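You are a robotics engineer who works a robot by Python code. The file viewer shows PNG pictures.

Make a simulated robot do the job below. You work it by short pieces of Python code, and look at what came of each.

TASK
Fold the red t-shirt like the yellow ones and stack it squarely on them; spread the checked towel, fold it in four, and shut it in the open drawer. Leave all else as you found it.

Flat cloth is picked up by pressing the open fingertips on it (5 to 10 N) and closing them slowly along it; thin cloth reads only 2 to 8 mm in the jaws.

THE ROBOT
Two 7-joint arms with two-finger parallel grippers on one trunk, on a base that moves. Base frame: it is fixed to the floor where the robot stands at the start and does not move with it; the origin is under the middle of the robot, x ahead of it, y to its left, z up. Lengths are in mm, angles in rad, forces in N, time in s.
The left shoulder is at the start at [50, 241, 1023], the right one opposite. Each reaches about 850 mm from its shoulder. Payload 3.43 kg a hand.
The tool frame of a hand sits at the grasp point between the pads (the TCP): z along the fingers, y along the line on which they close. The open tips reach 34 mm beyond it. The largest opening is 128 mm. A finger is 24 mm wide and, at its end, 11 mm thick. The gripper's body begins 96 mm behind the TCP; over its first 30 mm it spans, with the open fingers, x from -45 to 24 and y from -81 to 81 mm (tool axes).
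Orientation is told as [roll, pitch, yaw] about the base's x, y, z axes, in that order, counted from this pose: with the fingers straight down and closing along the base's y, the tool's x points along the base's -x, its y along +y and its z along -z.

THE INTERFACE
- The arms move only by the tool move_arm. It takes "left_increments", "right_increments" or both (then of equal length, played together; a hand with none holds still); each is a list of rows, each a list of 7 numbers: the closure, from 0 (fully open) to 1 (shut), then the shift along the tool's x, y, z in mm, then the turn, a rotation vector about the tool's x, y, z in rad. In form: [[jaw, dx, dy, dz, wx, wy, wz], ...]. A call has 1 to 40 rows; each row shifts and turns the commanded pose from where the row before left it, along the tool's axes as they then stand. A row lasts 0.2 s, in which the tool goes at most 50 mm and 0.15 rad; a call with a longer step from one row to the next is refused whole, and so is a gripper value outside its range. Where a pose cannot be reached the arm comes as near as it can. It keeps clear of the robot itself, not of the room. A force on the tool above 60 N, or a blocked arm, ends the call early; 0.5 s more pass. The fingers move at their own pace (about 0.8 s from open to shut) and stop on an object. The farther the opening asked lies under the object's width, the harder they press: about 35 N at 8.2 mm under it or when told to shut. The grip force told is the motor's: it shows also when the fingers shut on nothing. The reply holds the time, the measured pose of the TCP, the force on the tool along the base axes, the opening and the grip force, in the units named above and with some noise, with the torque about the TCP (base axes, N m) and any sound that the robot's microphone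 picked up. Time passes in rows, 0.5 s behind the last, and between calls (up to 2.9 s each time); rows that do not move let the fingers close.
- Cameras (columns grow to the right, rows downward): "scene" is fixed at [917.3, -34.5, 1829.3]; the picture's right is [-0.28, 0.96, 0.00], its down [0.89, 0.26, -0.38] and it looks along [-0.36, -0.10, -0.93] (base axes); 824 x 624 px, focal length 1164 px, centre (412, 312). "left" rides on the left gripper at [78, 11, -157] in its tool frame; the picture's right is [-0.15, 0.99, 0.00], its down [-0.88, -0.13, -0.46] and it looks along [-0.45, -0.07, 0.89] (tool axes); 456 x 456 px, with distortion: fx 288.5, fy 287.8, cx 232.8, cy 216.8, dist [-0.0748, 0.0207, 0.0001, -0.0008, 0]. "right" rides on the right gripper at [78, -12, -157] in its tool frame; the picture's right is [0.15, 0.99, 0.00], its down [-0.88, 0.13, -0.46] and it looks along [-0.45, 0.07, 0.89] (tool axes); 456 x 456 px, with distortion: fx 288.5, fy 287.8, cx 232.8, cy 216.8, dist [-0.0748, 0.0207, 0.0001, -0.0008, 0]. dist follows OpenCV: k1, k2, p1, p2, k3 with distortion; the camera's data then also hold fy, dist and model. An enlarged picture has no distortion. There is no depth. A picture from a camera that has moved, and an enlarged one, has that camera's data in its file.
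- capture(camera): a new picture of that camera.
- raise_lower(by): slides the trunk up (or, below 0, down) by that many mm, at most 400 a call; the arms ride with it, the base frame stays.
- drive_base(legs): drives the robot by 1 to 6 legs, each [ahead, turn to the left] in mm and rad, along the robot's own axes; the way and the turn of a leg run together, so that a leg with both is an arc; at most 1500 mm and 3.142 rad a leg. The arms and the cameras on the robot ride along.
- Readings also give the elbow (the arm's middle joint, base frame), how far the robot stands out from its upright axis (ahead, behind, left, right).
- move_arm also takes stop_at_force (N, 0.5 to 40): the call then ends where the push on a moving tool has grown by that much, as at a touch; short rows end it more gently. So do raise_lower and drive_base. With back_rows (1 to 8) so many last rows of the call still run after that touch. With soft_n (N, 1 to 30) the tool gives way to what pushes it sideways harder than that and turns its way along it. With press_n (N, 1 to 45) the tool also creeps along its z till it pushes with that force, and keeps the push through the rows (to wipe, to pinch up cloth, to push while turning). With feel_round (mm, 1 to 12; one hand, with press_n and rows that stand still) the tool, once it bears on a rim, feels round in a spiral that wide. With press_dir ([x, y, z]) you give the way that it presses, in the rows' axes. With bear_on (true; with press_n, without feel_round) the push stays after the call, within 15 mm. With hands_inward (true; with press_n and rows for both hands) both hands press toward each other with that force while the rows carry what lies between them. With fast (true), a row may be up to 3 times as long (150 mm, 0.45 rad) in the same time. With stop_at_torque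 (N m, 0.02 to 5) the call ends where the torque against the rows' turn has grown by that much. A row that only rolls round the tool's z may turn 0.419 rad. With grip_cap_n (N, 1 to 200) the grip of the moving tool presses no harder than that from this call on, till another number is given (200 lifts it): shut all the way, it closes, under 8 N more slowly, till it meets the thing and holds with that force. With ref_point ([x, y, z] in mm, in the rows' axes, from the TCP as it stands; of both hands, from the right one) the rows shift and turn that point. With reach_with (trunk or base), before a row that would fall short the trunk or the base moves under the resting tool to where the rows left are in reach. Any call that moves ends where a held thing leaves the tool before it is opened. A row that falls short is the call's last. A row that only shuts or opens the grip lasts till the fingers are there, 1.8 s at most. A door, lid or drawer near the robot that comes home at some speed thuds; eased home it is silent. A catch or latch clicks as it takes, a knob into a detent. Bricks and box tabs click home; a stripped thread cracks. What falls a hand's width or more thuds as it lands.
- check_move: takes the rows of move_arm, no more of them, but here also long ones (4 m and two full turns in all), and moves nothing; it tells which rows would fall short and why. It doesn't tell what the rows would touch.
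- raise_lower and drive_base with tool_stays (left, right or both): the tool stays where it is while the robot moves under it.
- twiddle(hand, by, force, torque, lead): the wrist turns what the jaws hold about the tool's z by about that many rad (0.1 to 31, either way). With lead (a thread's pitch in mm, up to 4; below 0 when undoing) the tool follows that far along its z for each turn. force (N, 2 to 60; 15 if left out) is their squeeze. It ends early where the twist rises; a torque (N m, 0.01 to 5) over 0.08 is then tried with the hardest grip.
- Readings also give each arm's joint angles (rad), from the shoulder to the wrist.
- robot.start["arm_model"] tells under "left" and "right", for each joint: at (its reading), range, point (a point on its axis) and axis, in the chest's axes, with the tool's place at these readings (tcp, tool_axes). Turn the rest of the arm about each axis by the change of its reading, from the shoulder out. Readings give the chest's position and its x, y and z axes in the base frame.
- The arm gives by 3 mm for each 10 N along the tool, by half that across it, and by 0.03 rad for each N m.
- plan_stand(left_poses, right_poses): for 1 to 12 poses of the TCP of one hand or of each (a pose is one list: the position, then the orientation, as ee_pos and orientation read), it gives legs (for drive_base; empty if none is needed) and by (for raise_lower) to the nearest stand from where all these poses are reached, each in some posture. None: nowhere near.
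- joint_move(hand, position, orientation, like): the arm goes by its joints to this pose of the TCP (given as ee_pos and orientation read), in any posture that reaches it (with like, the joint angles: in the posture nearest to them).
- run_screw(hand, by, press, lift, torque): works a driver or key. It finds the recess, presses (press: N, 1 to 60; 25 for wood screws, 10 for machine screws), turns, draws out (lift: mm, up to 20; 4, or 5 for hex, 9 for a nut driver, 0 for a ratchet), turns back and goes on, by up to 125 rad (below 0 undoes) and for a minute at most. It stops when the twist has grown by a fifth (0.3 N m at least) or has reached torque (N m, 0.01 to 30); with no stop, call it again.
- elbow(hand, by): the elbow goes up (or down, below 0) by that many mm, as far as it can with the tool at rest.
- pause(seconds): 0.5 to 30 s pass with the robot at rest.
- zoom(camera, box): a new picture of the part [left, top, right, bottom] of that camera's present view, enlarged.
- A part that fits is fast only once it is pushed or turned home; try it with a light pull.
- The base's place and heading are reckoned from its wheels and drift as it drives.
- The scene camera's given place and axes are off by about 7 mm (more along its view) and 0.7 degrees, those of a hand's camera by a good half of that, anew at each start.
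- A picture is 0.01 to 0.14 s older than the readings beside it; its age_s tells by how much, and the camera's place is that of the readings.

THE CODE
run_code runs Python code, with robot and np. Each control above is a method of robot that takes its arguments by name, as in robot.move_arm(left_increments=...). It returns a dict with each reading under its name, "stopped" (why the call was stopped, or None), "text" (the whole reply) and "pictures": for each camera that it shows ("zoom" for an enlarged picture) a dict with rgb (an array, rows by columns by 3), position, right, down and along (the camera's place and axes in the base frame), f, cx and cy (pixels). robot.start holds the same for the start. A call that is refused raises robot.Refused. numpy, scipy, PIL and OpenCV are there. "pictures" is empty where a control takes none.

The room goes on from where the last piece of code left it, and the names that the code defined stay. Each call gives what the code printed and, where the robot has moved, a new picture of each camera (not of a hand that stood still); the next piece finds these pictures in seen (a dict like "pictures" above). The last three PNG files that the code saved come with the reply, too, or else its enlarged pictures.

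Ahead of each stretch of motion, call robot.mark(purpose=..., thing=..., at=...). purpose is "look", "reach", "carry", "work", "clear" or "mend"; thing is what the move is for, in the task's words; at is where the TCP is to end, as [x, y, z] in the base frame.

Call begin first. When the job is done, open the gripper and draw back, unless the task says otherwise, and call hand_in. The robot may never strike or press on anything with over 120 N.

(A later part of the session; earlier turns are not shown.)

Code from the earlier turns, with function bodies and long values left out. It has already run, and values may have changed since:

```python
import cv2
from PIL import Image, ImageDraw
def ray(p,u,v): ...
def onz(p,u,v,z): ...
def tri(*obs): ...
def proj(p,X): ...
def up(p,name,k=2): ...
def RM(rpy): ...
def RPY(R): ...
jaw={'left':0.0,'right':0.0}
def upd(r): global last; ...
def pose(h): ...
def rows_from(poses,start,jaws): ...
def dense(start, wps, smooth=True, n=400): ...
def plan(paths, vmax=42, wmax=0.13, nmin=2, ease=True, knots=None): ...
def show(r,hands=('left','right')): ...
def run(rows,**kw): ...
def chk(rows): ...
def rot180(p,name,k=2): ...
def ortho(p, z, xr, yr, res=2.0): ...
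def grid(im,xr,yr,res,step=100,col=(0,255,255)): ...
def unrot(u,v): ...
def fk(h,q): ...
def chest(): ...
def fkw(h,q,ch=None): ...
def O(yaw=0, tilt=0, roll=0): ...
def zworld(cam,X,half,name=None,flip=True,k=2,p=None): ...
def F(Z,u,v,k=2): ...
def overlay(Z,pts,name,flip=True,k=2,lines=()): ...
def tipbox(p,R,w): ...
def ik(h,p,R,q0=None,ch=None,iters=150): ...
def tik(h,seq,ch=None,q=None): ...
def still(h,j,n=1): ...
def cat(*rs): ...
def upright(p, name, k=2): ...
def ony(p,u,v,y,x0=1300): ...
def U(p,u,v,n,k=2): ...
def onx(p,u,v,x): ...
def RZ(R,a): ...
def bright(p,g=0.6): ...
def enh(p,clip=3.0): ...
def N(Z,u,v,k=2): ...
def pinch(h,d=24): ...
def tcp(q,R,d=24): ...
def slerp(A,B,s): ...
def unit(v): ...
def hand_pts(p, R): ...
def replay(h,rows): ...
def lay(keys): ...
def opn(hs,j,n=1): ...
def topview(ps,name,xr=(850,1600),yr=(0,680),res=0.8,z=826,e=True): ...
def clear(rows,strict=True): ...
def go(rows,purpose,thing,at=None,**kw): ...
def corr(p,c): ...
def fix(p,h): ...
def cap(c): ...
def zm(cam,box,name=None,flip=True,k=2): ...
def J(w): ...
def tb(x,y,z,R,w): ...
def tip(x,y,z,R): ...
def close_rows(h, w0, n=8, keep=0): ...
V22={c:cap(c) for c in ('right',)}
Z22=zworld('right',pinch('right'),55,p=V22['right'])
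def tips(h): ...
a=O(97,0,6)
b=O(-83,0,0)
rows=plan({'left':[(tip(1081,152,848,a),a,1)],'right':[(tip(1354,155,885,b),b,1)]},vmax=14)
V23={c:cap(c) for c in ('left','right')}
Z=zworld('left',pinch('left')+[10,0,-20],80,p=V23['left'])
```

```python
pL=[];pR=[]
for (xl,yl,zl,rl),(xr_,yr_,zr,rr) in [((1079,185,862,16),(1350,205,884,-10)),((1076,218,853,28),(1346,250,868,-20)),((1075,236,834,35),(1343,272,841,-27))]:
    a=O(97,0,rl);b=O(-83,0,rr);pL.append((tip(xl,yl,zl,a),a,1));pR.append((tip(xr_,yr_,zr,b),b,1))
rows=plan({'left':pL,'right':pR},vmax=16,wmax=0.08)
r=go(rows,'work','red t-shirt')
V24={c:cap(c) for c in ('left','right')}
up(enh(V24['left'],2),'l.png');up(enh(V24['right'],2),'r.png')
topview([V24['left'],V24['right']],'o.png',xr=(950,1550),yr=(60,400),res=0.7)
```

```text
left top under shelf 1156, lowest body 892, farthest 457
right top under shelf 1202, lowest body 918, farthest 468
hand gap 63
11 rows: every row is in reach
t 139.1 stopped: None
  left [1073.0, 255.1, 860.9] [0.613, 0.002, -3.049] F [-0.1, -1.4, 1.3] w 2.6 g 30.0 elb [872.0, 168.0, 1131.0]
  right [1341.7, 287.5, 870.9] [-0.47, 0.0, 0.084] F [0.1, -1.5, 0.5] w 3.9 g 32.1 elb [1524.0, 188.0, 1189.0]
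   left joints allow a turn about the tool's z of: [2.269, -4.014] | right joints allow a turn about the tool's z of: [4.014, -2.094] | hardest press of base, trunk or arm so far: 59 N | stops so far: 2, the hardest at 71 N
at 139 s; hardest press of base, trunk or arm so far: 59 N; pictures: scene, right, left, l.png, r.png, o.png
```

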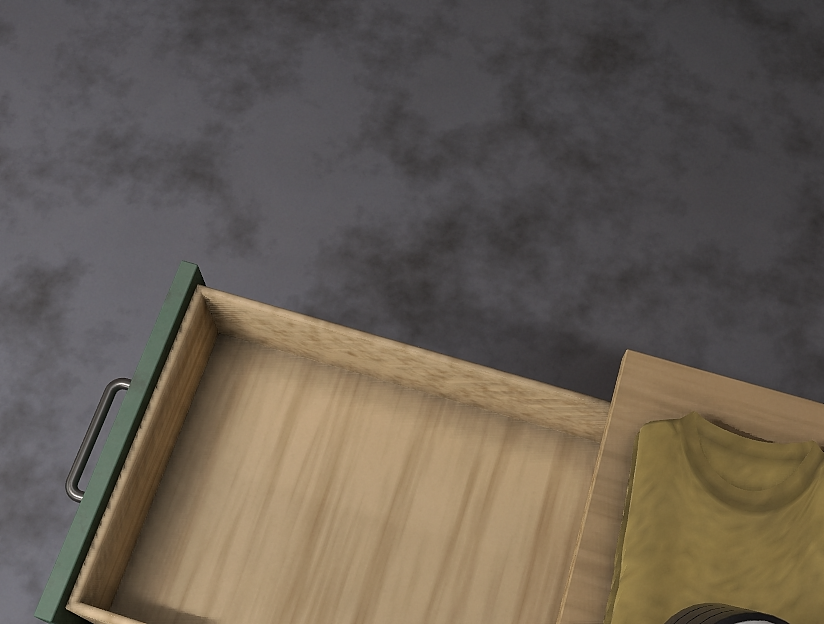

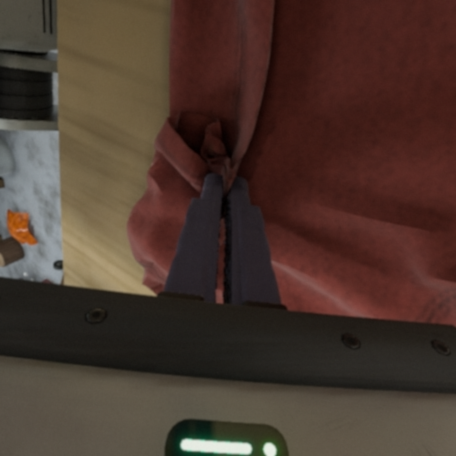

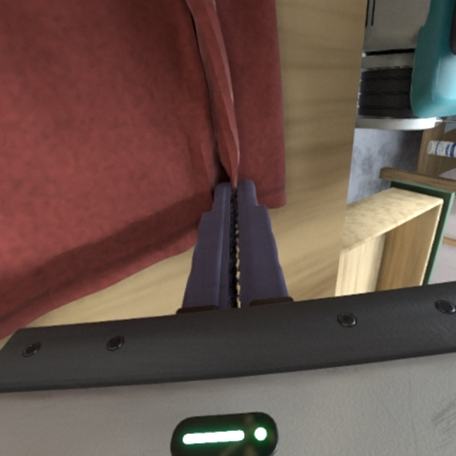

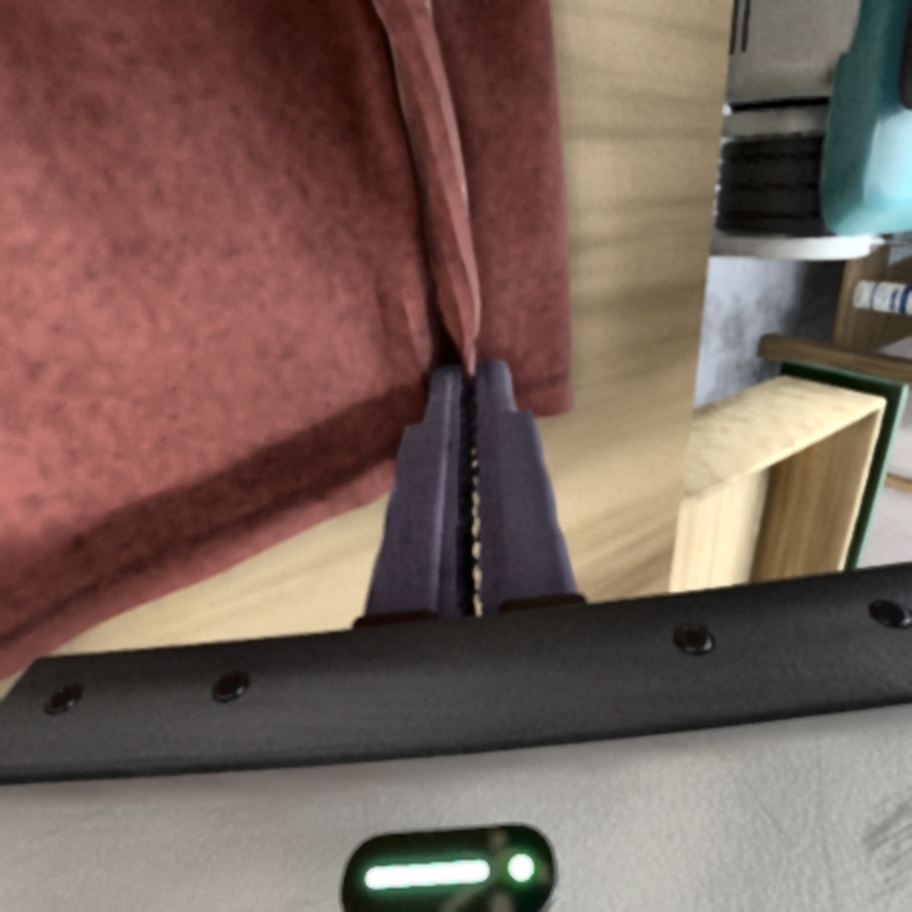

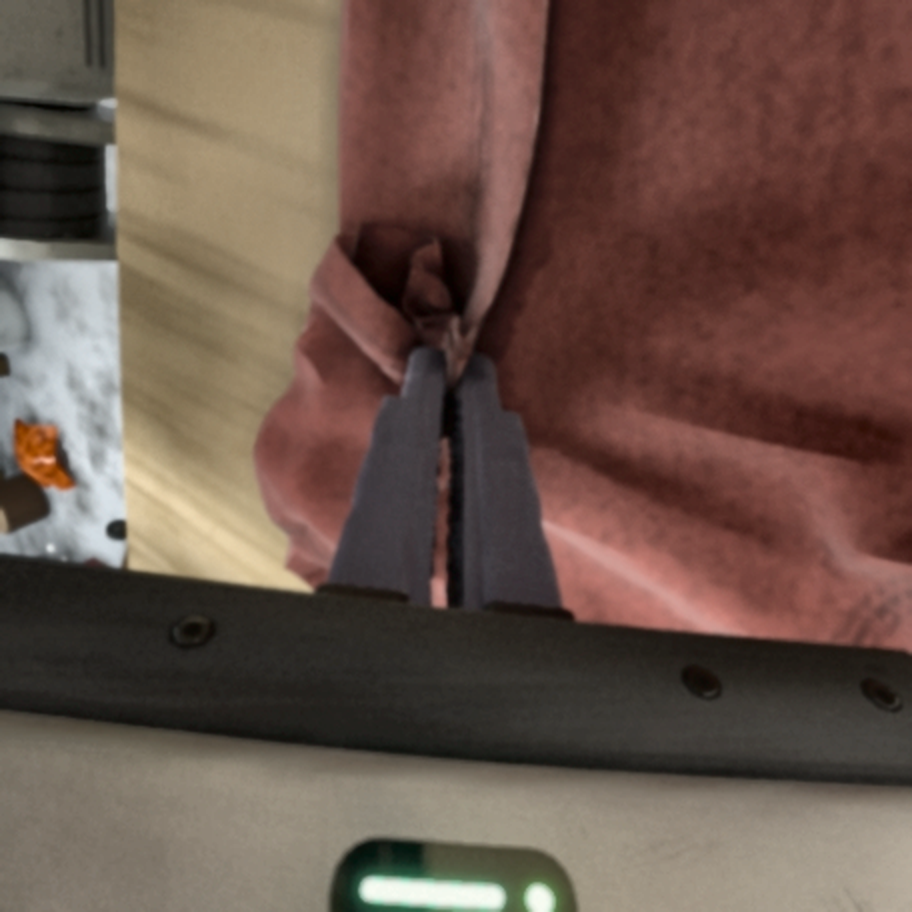

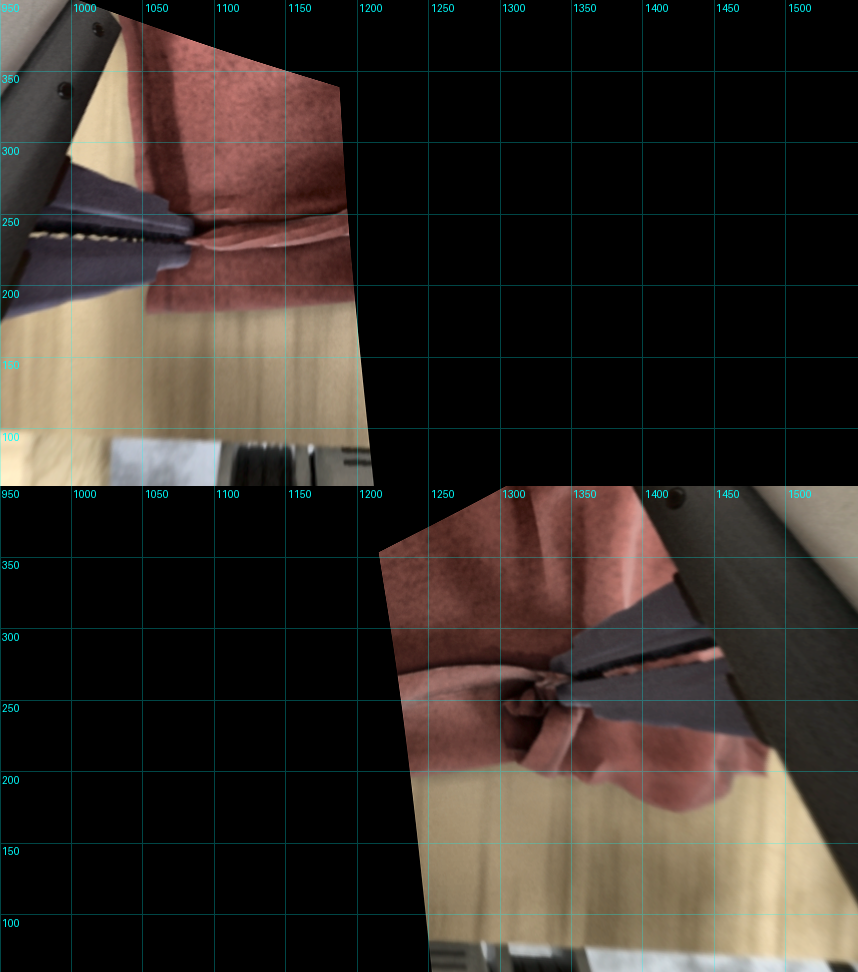

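```python
a=pose('left')[1];b=pose('right')[1]
rows=plan({'left':[(tip(1075,251,834,a),a,1)],'right':[(tip(1343,281,840,b),b,1)]},vmax=8)
r=go(rows,'work','red t-shirt')
jaw['left']=jaw['right']=J(18)
pathL=[(tip(1074,268,846,a),a,J(20)),(tip(1078,280,900,a),slerp(a,O(97),.4),J(30)),([1080,300,1020],O(97,0,0),J(100))]
pathR=[(tip(1342,294,852,b),b,J(20)),(tip(1350,300,905,b),slerp(b,O(-83),.4),J(30)),([1400,260,1000],O(-83,0,0),J(100))]
rows=cat(opn(('left','right'),J(16)),plan({'left':pathL,'right':pathR},vmax=26))
r=go(rows,'clear','red t-shirt')
V25={c:cap(c) for c in ('left','right')}
topview([V25['left'],V25['right']],'o.png',xr=(950,1550),yr=(120,540),res=0.7)
Z25=zworld('right',[1390,250,835],105,p=V25['right']);overlay(enh(Z25),[],'a.png',flip=False)
```

```text
left top under shelf 1131, lowest body 891, farthest 473
right top under shelf 1182, lowest body 917, farthest 477
hand gap 64
2 rows: every row is in reach
t 140.5 stopped: None
  left [1073.2, 270.6, 862.1] [0.62, 0.002, -3.049] F [-0.1, -1.5, 0.2] w 2.6 g 30.5 elb [885.0, 174.0, 1129.0]
  right [1341.8, 295.9, 870.2] [-0.476, -0.002, 0.086] F [0.1, -0.9, -0.6] w 3.9 g 31.7 elb [1516.0, 189.0, 1183.0]
   left joints allow a turn about the tool's z of: [2.269, -4.014] | right joints allow a turn about the tool's z of: [4.014, -2.094] | hardest press of base, trunk or arm so far: 59 N | stops so far: 2, the hardest at 71 N
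left top under shelf 1310, lowest body 891, farthest 487
right top under shelf 1285, lowest body 917, farthest 487
hand gap 64
10 rows: every row is in reach
t 143.6 stopped: None
  left [1080.3, 300.0, 1019.9] [-0.005, 0.002, -3.056] F [0.5, -0.8, -0.2] w 100.1 g 0.1 elb [832.0, 131.0, 1232.0]
  right [1400.3, 260.0, 999.4] [0.0, 0.005, 0.087] F [-0.9, 0.8, 0.1] w 99.6 g 0.1 elb [1644.0, 101.1, 1314.0]
   left joints allow a turn about the tool's z of: [2.443, -3.665] | right joints allow a turn about the tool's z of: [3.84, -2.443] | hardest press of base, trunk or arm so far: 59 N | stops so far: 2, the hardest at 71 N
at 144 s; hardest press of base, trunk or arm so far: 59 N; pictures: scene, right, left, o.png, a.png
```

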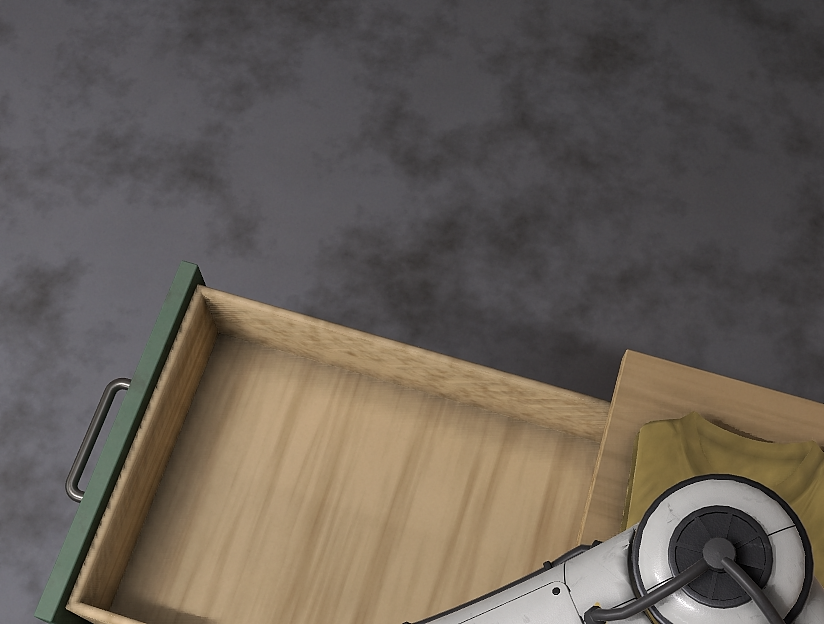

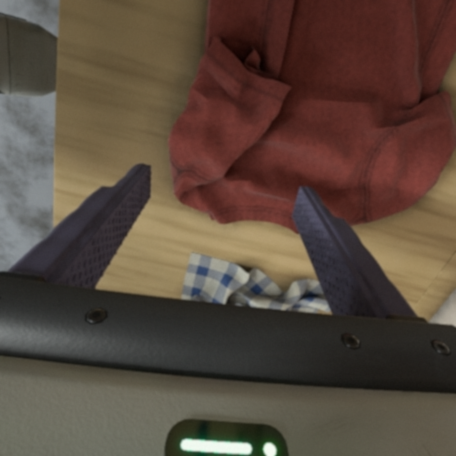

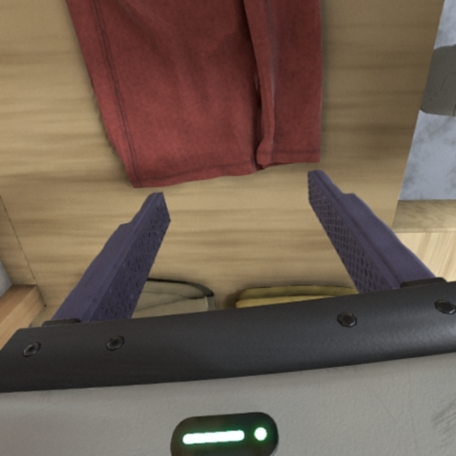

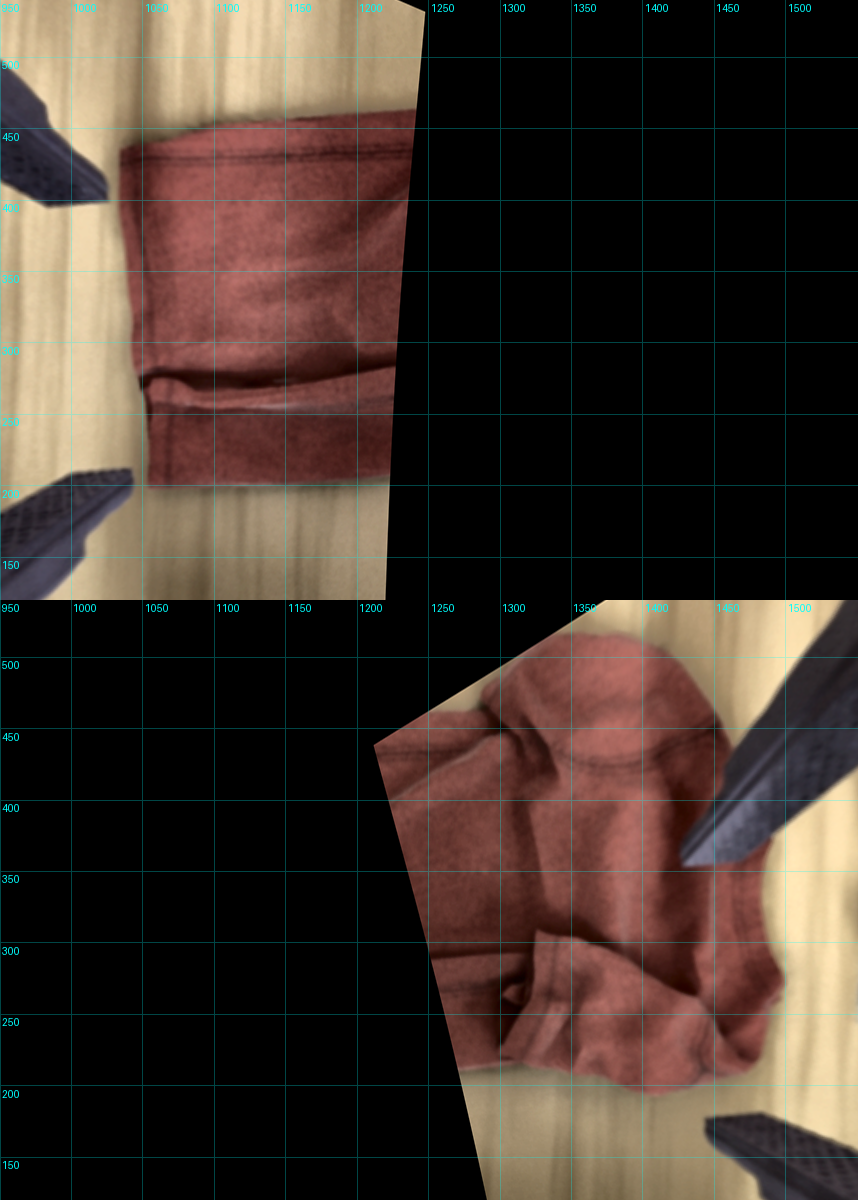

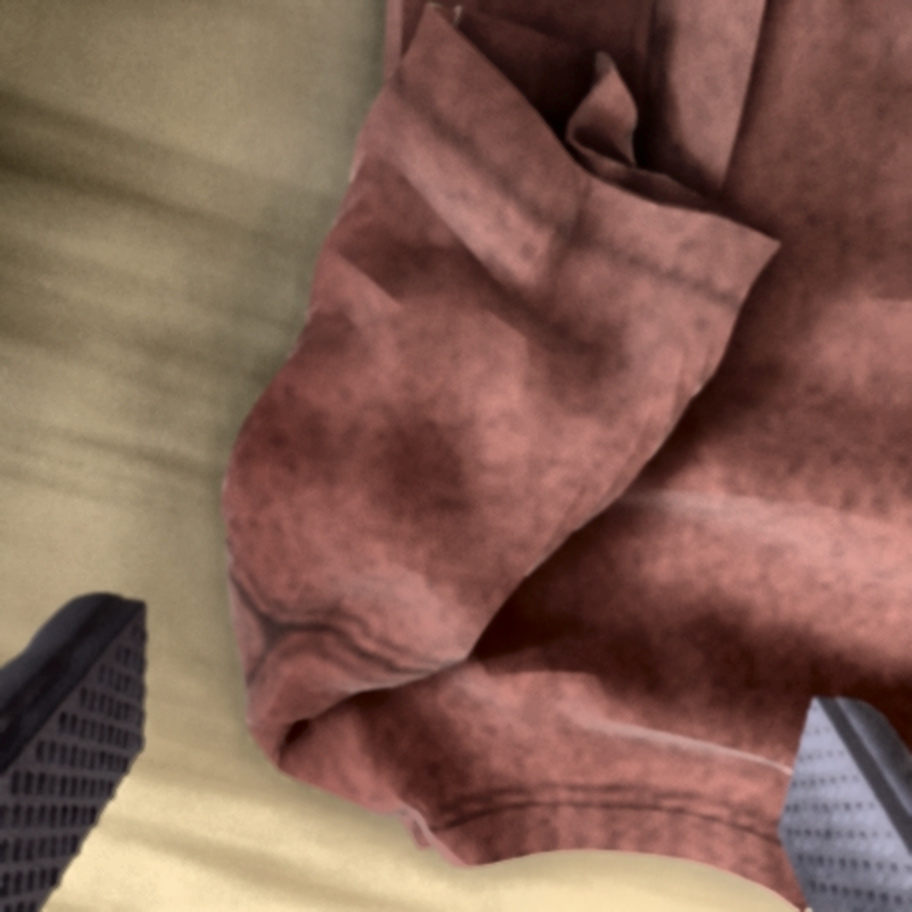

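```python
b=O(-84)
rows=plan({'right':[([1420,228,935],b,J(40))]},vmax=26)
r=go(rows,'reach','red t-shirt')
V26={'right':cap('right')}
Z26=zworld('right',[1400,245,840],95,p=V26['right']);overlay(enh(Z26),[],'a.png',flip=False)
```

```text
right top under shelf 1143, lowest body 1031, farthest 343
3 rows: every row is in reach
t 144.6 stopped: None
  right [1420.7, 227.9, 935.2] [0.003, -0.003, 0.073] F [-0.2, 1.2, -0.9] w 67.3 g 0.0 elb [1664.0, 101.0, 1294.0]
   right joints allow a turn about the tool's z of: [3.665, -2.618] | hardest press of base, trunk or arm so far: 59 N | stops so far: 2, the hardest at 71 N
at 145 s; hardest press of base, trunk or arm so far: 59 N; pictures: scene, right, a.png
```

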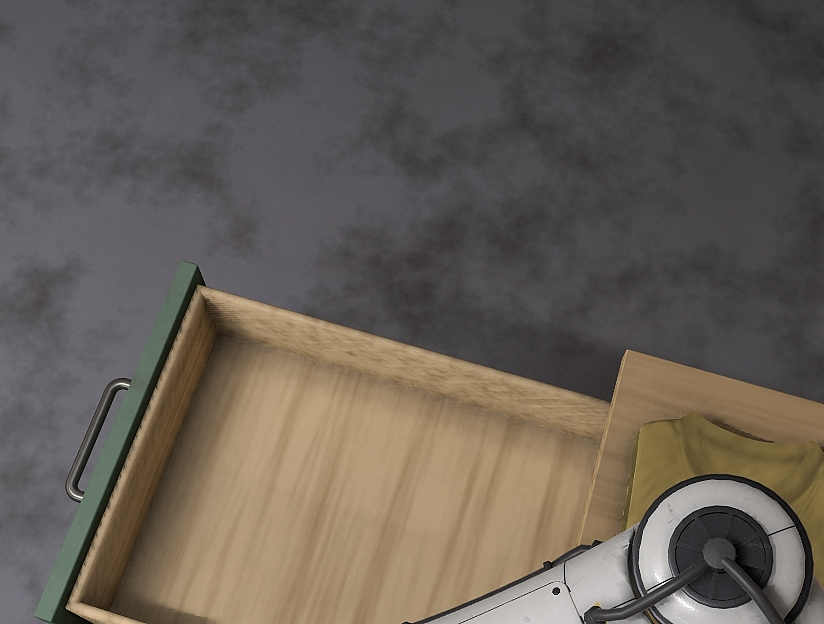

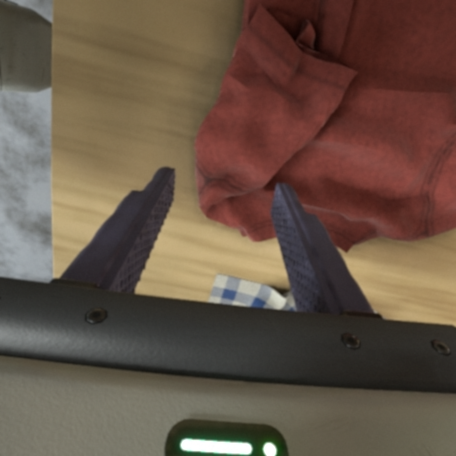

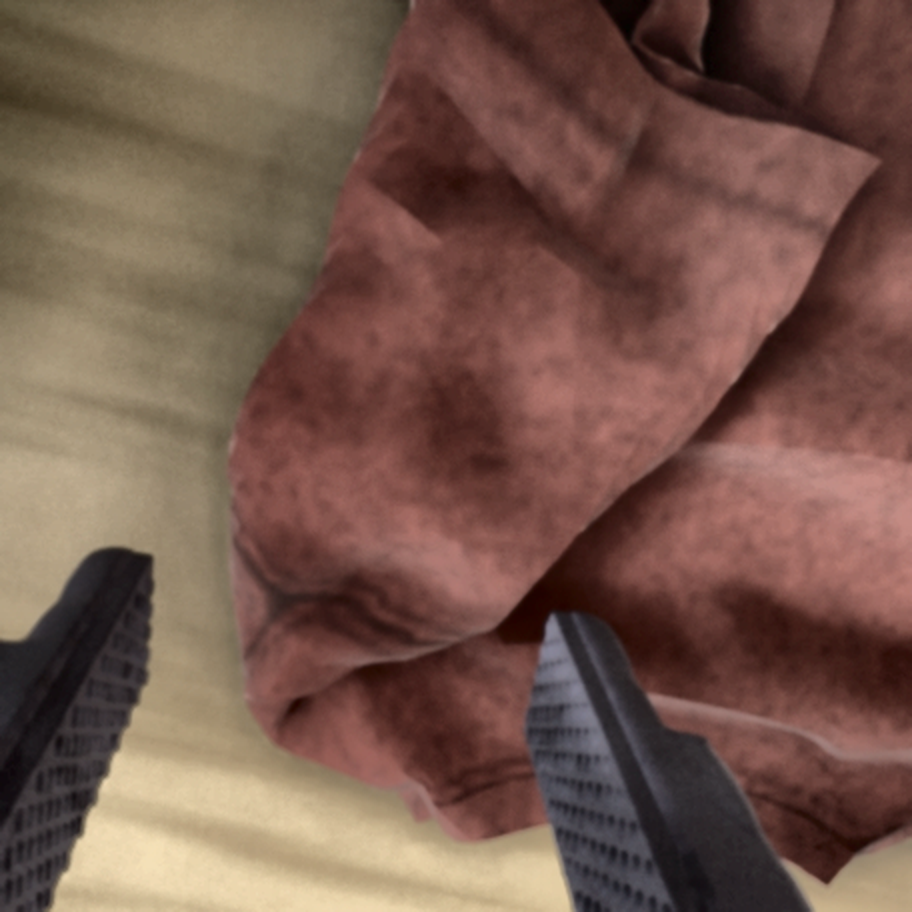

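```python
def hmap(pa,pb,xr,yr,res=0.6,zs=np.arange(816,885,1.5),win=11):
    def g(p,z):
        im=ortho(p,z,xr,yr,res).astype(np.float32);v=np.log(im.sum(2)+20)
        return cv2.GaussianBlur(v,(0,0),0.7/res)-cv2.GaussianBlur(v,(0,0),4/res)
    S=[];sg=win/2/res
    for z in zs:
        a,b=g(pa,z),g(pb,z);B=lambda x:cv2.GaussianBlur(x,(0,0),sg)
        na=a/np.sqrt(cv2.GaussianBlur(a*a,(0,0),2/res)+1e-5);nb=b/np.sqrt(cv2.GaussianBlur(b*b,(0,0),2/res)+1e-5)
        S.append(B(na*nb)/np.sqrt(B(na*na)*B(nb*nb)+1e-9))
    S=np.array(S);return zs[S.argmax(0)],S.max(0)
def hshow(pa,pb,xr,yr,name,res=0.6,step=12,zs=np.arange(816,885,1.5),k=None):
    H,Q=hmap(pa,pb,xr,yr,res,zs);Hs=cv2.medianBlur(H.astype(np.float32),5)
    xs=np.arange(xr[0],xr[1],res);ys=np.arange(yr[1],yr[0],-res);X,Y=np.meshgrid(xs,ys)
    uv,_=proj(pb,np.c_[X.ravel(),Y.ravel(),cv2.GaussianBlur(Hs,(0,0),3).ravel()]);m=uv.reshape(*X.shape,2).astype(np.float32)
    im=cv2.remap(enh(pb)['rgb'],m[...,0],m[...,1],cv2.INTER_CUBIC);k=k or max(1,int(1000/im.shape[1]))
    I=grid(cv2.resize(im,None,fx=k,fy=k,interpolation=cv2.INTER_CUBIC),xr,yr,res/k,25);d=ImageDraw.Draw(I)
    for i in range(int(step/res/2),H.shape[0],int(step/res)):
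        for j in range(int(step/res/2),H.shape[1],int(step/res)):
            if Q[i,j]>0.55: d.text((j*k-6,i*k-5),'%d'%(Hs[i,j]-820),fill=(255,255,0))
    I.save(name);return Hs,Q
_=hshow(Z25,Z26,(1310,1510),(170,340),'a.png')
```

```text
at 145 s; hardest press of base, trunk or arm so far: 59 N; pictures: a.png
```

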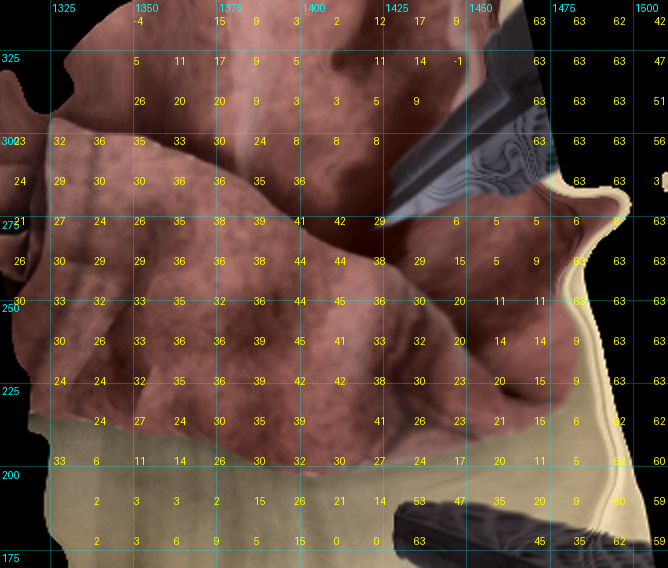

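```python
b=O(-90)
rows=plan({'right':[(tip(1410,254,868,b),b,J(50)),(tip(1410,255,844,b),b,J(50))]},vmax=18)
rows=cat(rows,{'right':[[J(25),0,0,0,0,0,0],[1,0,0,0,0,0,0]]})
r=go(rows,'reach','red t-shirt',grip_cap_n=35)
b2=O(-88,0,-14)
rows=plan({'right':[(tip(1410,285,858,b),slerp(b,b2,.4),1),(tip(1407,322,846,b2),b2,1)]},vmax=14)
r=go(rows,'work','red t-shirt',grip_cap_n=30)
V27={'right':cap('right')}
Z27=zworld('right',[1400,275,840],115,p=V27['right']);overlay(enh(Z27),[],'a.png',flip=False,lines=[[[1250,212,826],[1490,227,826]]])
```

```text
right top under shelf 1096, lowest body 974, farthest 344
7 rows: every row is in reach
t 148.9 stopped: None
  right [1409.6, 255.4, 878.7] [-0.002, -0.005, -0.038] F [1.3, -0.6, 0.0] w 2.6 g 35.0 elb [1645.0, 134.0, 1254.0]
   right joints allow a turn about the tool's z of: [3.491, -2.618] | hardest press of base, trunk or arm so far: 59 N | stops so far: 2, the hardest at 71 N
right top under shelf 1200, lowest body 952, farthest 458
7 rows: every row is in reach
t 150.8 stopped: None
  right [1406.7, 329.4, 878.6] [-0.241, 0.005, 0.0] F [-0.3, 1.1, 0.3] w 2.6 g 35.4 elb [1594.0, 171.0, 1206.0]
   right joints allow a turn about the tool's z of: [4.014, -2.269] | hardest press of base, trunk or arm so far: 59 N | stops so far: 2, the hardest at 71 N
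at 151 s; hardest press of base, trunk or arm so far: 59 N; pictures: scene, right, a.png
```

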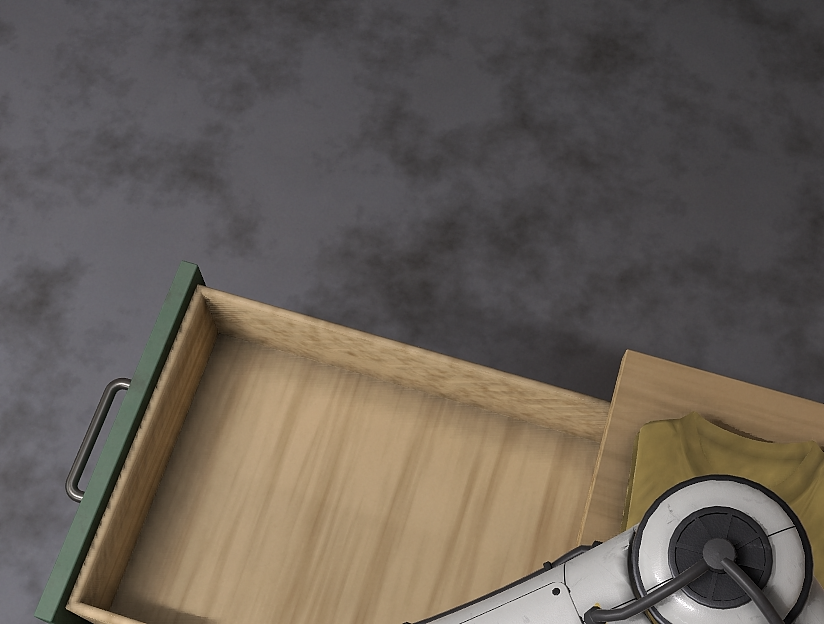

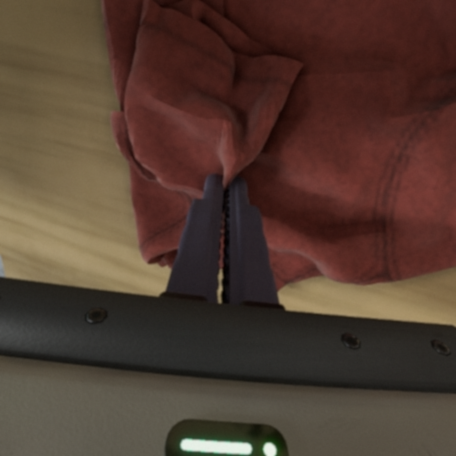

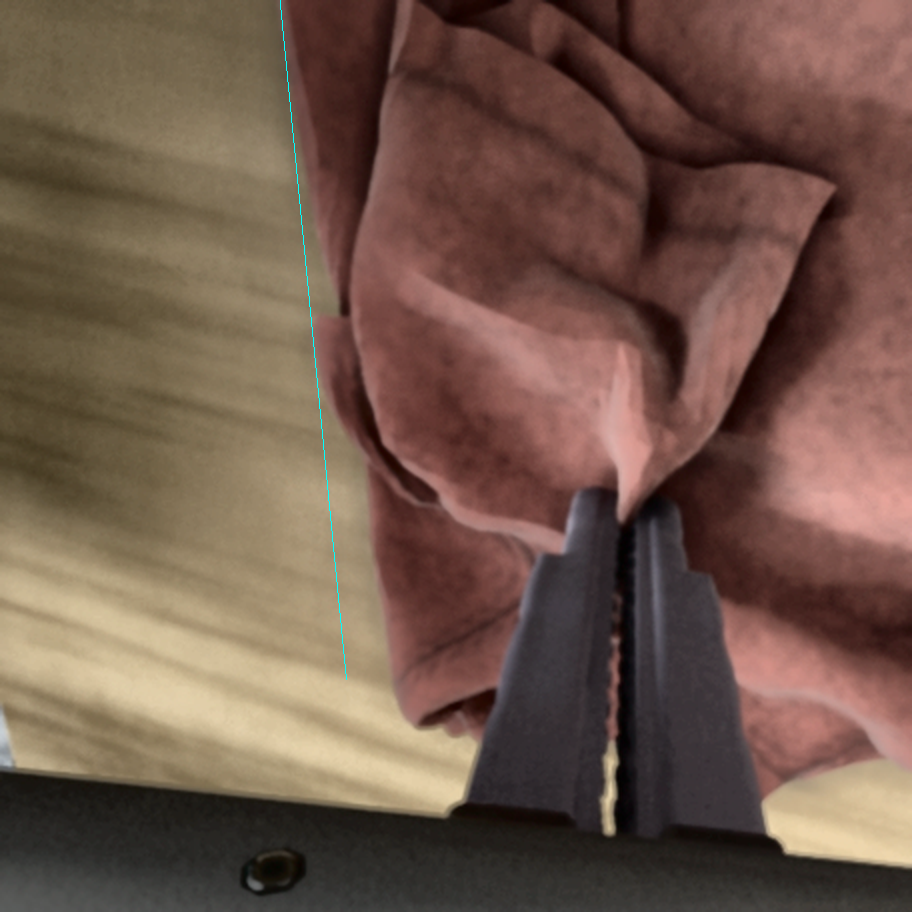

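```python
b=pose('right')[1]
rows=plan({'right':[(tip(1407,313,838,b),b,1)]},vmax=8)
r=go(rows,'work','red t-shirt')
jaw['right']=J(20)
pathR=[(tip(1407,322,855,b),b,J(24)),(tip(1402,350,915,b),O(-86,0,-5),J(45)),([1385,470,960],O(-86,0,10),J(55))]
pathL=[([1078,310,1015],O(97),J(95)),([1072,350,995],O(96),J(70)),([1058,432,935],O(96),J(38))]
rows=cat({'right':[[J(20),0,0,0,0,0,0]],'left':[[jaw['left'],0,0,0,0,0,0]]},plan({'left':pathL,'right':pathR},vmax=26))
r=go(rows,'reach','red t-shirt')
V28={c:cap(c) for c in ('left','right')}
Z28=zworld('right',[1370,450,835],115,p=V28['right']);overlay(enh(Z28),[],'a.png',flip=False,lines=[[[1250,407,826],[1490,422,826]]])
Z28l=zworld('left',[1070,420,825],70,p=V28['left']);overlay(enh(Z28l),[],'b.png',flip=False,lines=tb(1056,434,822,O(96),38)+[[[1030,392,826],[1200,403,826]]])
_=hshow(V25['right'],V28['right'],(1260,1500),(390,540),'c.png')
```

```text
right top under shelf 1185, lowest body 944, farthest 453
2 rows: every row is in reach
t 151.5 stopped: None
  right [1408.2, 321.4, 871.3] [-0.239, 0.005, -0.002] F [0.0, 1.0, -0.2] w 2.6 g 34.6 elb [1600.0, 169.0, 1205.0]
   right joints allow a turn about the tool's z of: [4.014, -2.269] | hardest press of base, trunk or arm so far: 59 N | stops so far: 2, the hardest at 71 N
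right top under shelf 1275, lowest body 944, farthest 543
left top under shelf 1310, lowest body 1031, farthest 511
hand gap 118
11 rows: every row is in reach
t 154.9 stopped: None
  right [1384.4, 471.0, 958.9] [0.167, 0.0, 0.035] F [0.3, 1.8, -1.5] w 54.6 g 0.1 elb [1544.0, 179.0, 1228.0]
  left [1057.5, 431.8, 934.9] [0.005, -0.004, -3.073] F [-0.3, -1.6, 0.9] w 37.2 g 0.0 elb [897.0, 179.0, 1184.0]
   left joints allow a turn about the tool's z of: [2.094, -3.84] | right joints allow a turn about the tool's z of: [4.014, -1.92] | hardest press of base, trunk or arm so far: 59 N | stops so far: 2, the hardest at 71 N
at 155 s; hardest press of base, trunk or arm so far: 59 N; pictures: scene, right, left, a.png, b.png, c.png
```

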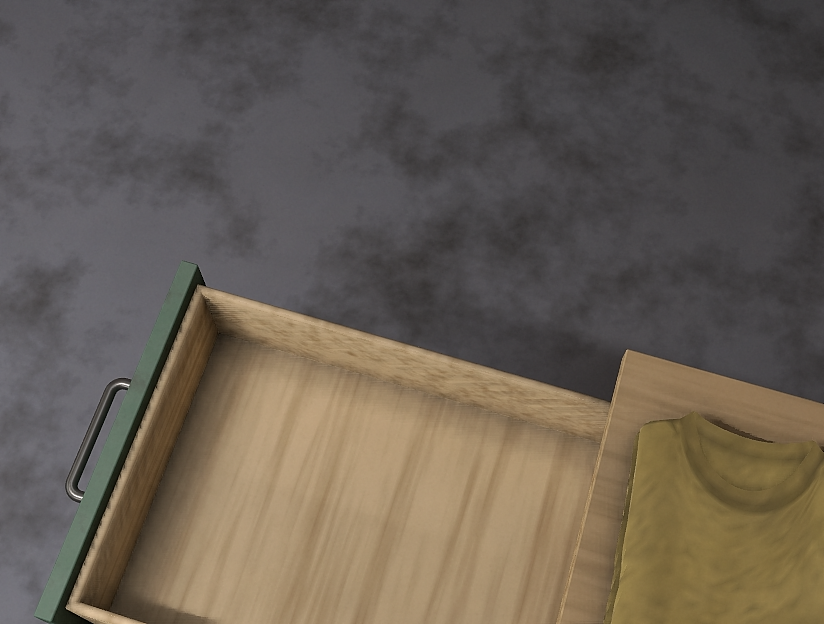

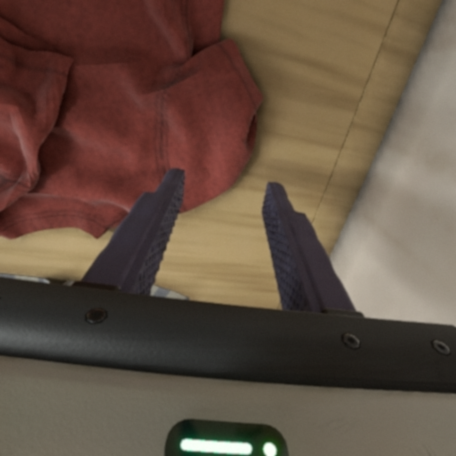

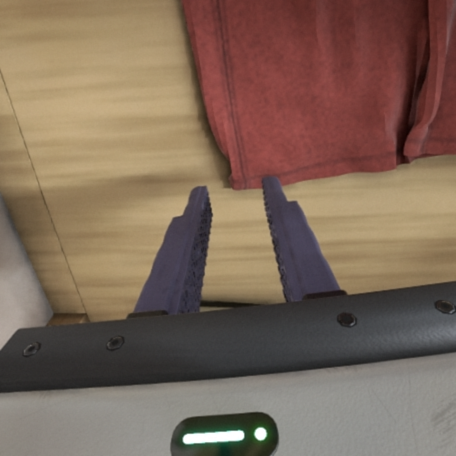

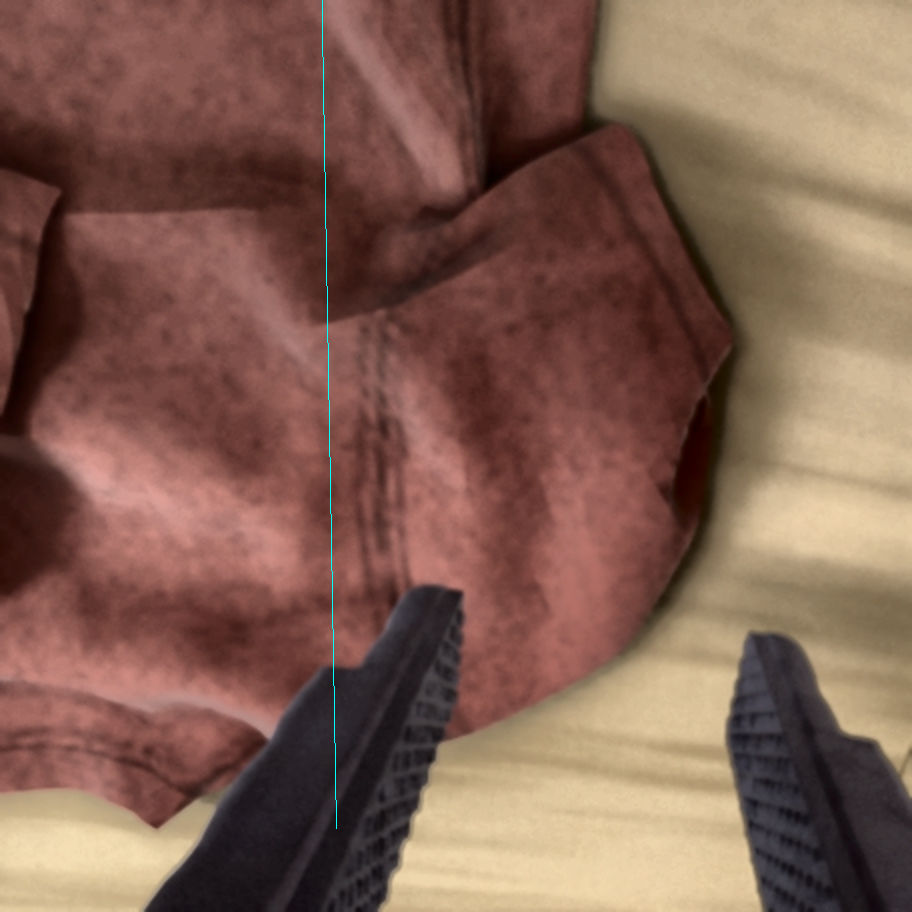

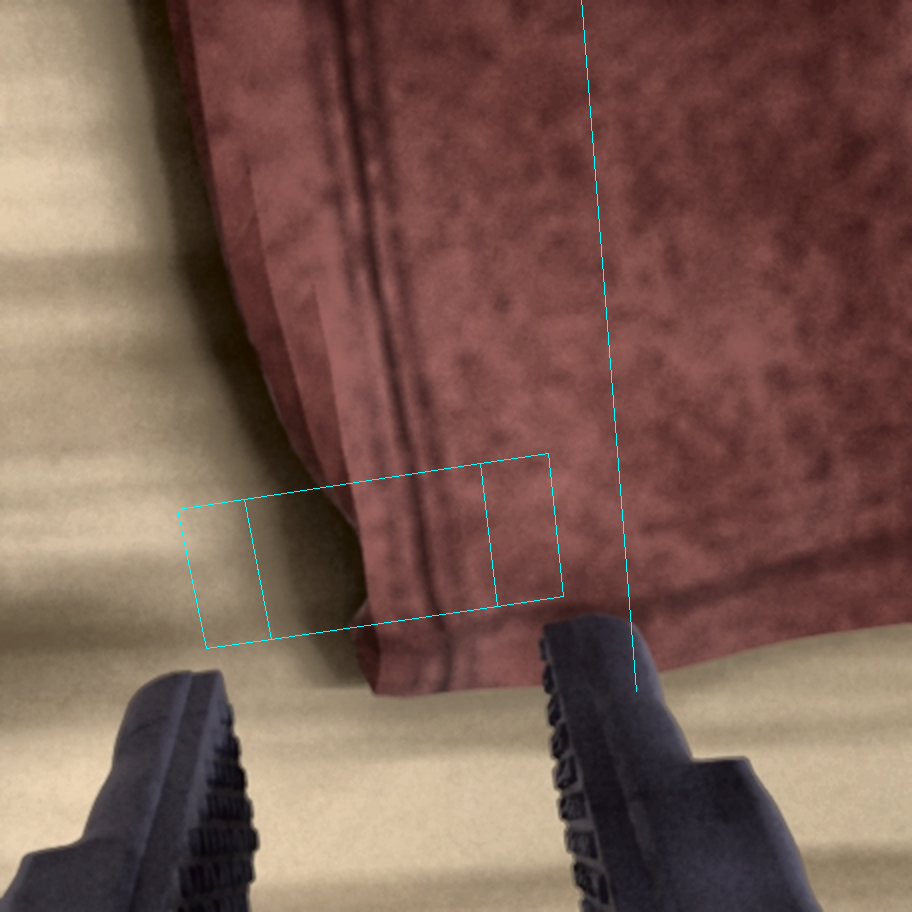

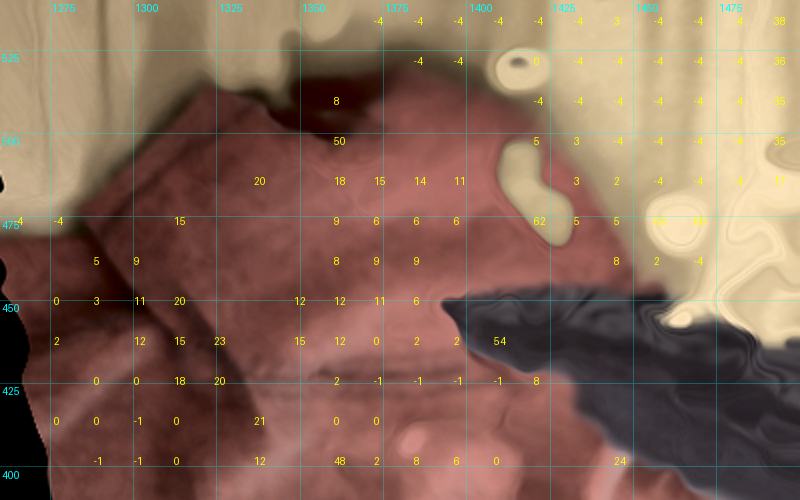

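```python
a=O(96,0,2);b=O(-86,0,8)
rows=plan({'left':[(tip(1070,438,860,a),a,J(40)),(tip(1072,439,826,a),a,J(40))],'right':[(tip(1370,497,865,b),b,J(52)),(tip(1368,499,830,b),b,J(52))]},vmax=22)
r=go(rows,'reach','red t-shirt')
print(pose('left')[1][:,1],pose('right')[1][:,1])
L_=close_rows('left',40,7,keep=+1);R_=close_rows('right',52,7,keep=-1)
r=run({**L_,**R_},press_n=6,grip_cap_n=35)
V29={c:cap(c) for c in ('left','right')}
Z=zworld('right',pinch('right')-[20,20,0],80,p=V29['right']);overlay(enh(Z),[],'a.png',flip=False)
Z=zworld('left',pinch('left'),55,p=V29['left']);overlay(enh(Z),[],'b.png',flip=False)
print(tips('left'),tips('right'))
```

```text
left top under shelf 1237, lowest body 953, farthest 525
right top under shelf 1261, lowest body 947, farthest 570
hand gap 87
6 rows: every row is in reach
t 156.6 stopped: None
  left [1072.0, 440.6, 859.7] [0.033, 0.003, -3.067] F [0.6, -0.8, 0.3] w 40.3 g 0.0 elb [925.0, 191.0, 1147.0]
  right [1368.3, 494.5, 864.2] [0.143, -0.002, 0.037] F [1.0, 0.5, 0.0] w 51.5 g 0.0 elb [1490.0, 191.0, 1155.0]
   left joints allow a turn about the tool's z of: [2.094, -4.014] | right joints allow a turn about the tool's z of: [4.189, -1.92] | hardest press of base, trunk or arm so far: 59 N | stops so far: 2, the hardest at 71 N
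[ 0.1 -1.   0. ] [-0.   1.   0.1]
t 159.1 stopped: None
  left [1073.4, 424.3, 856.1] [0.028, 0.009, -3.067] F [0.7, 0.1, 5.4] w 2.6 g 32.6 elb [908.0, 185.0, 1148.0]
  right [1368.5, 473.7, 859.4] [0.147, 0.002, 0.033] F [0.0, 3.3, 7.1] w 3.9 g 35.4 elb [1519.0, 190.0, 1169.0]
   left joints allow a turn about the tool's z of: [2.094, -3.84] | right joints allow a turn about the tool's z of: [4.014, -1.92] | hardest press of base, trunk or arm so far: 59 N | stops so far: 2, the hardest at 71 N
[1073.8  423.4  822.1] [1368.3  478.7  825.8]
at 159 s; hardest press of base, trunk or arm so far: 59 N; pictures: scene, right, left, a.png, b.png
```

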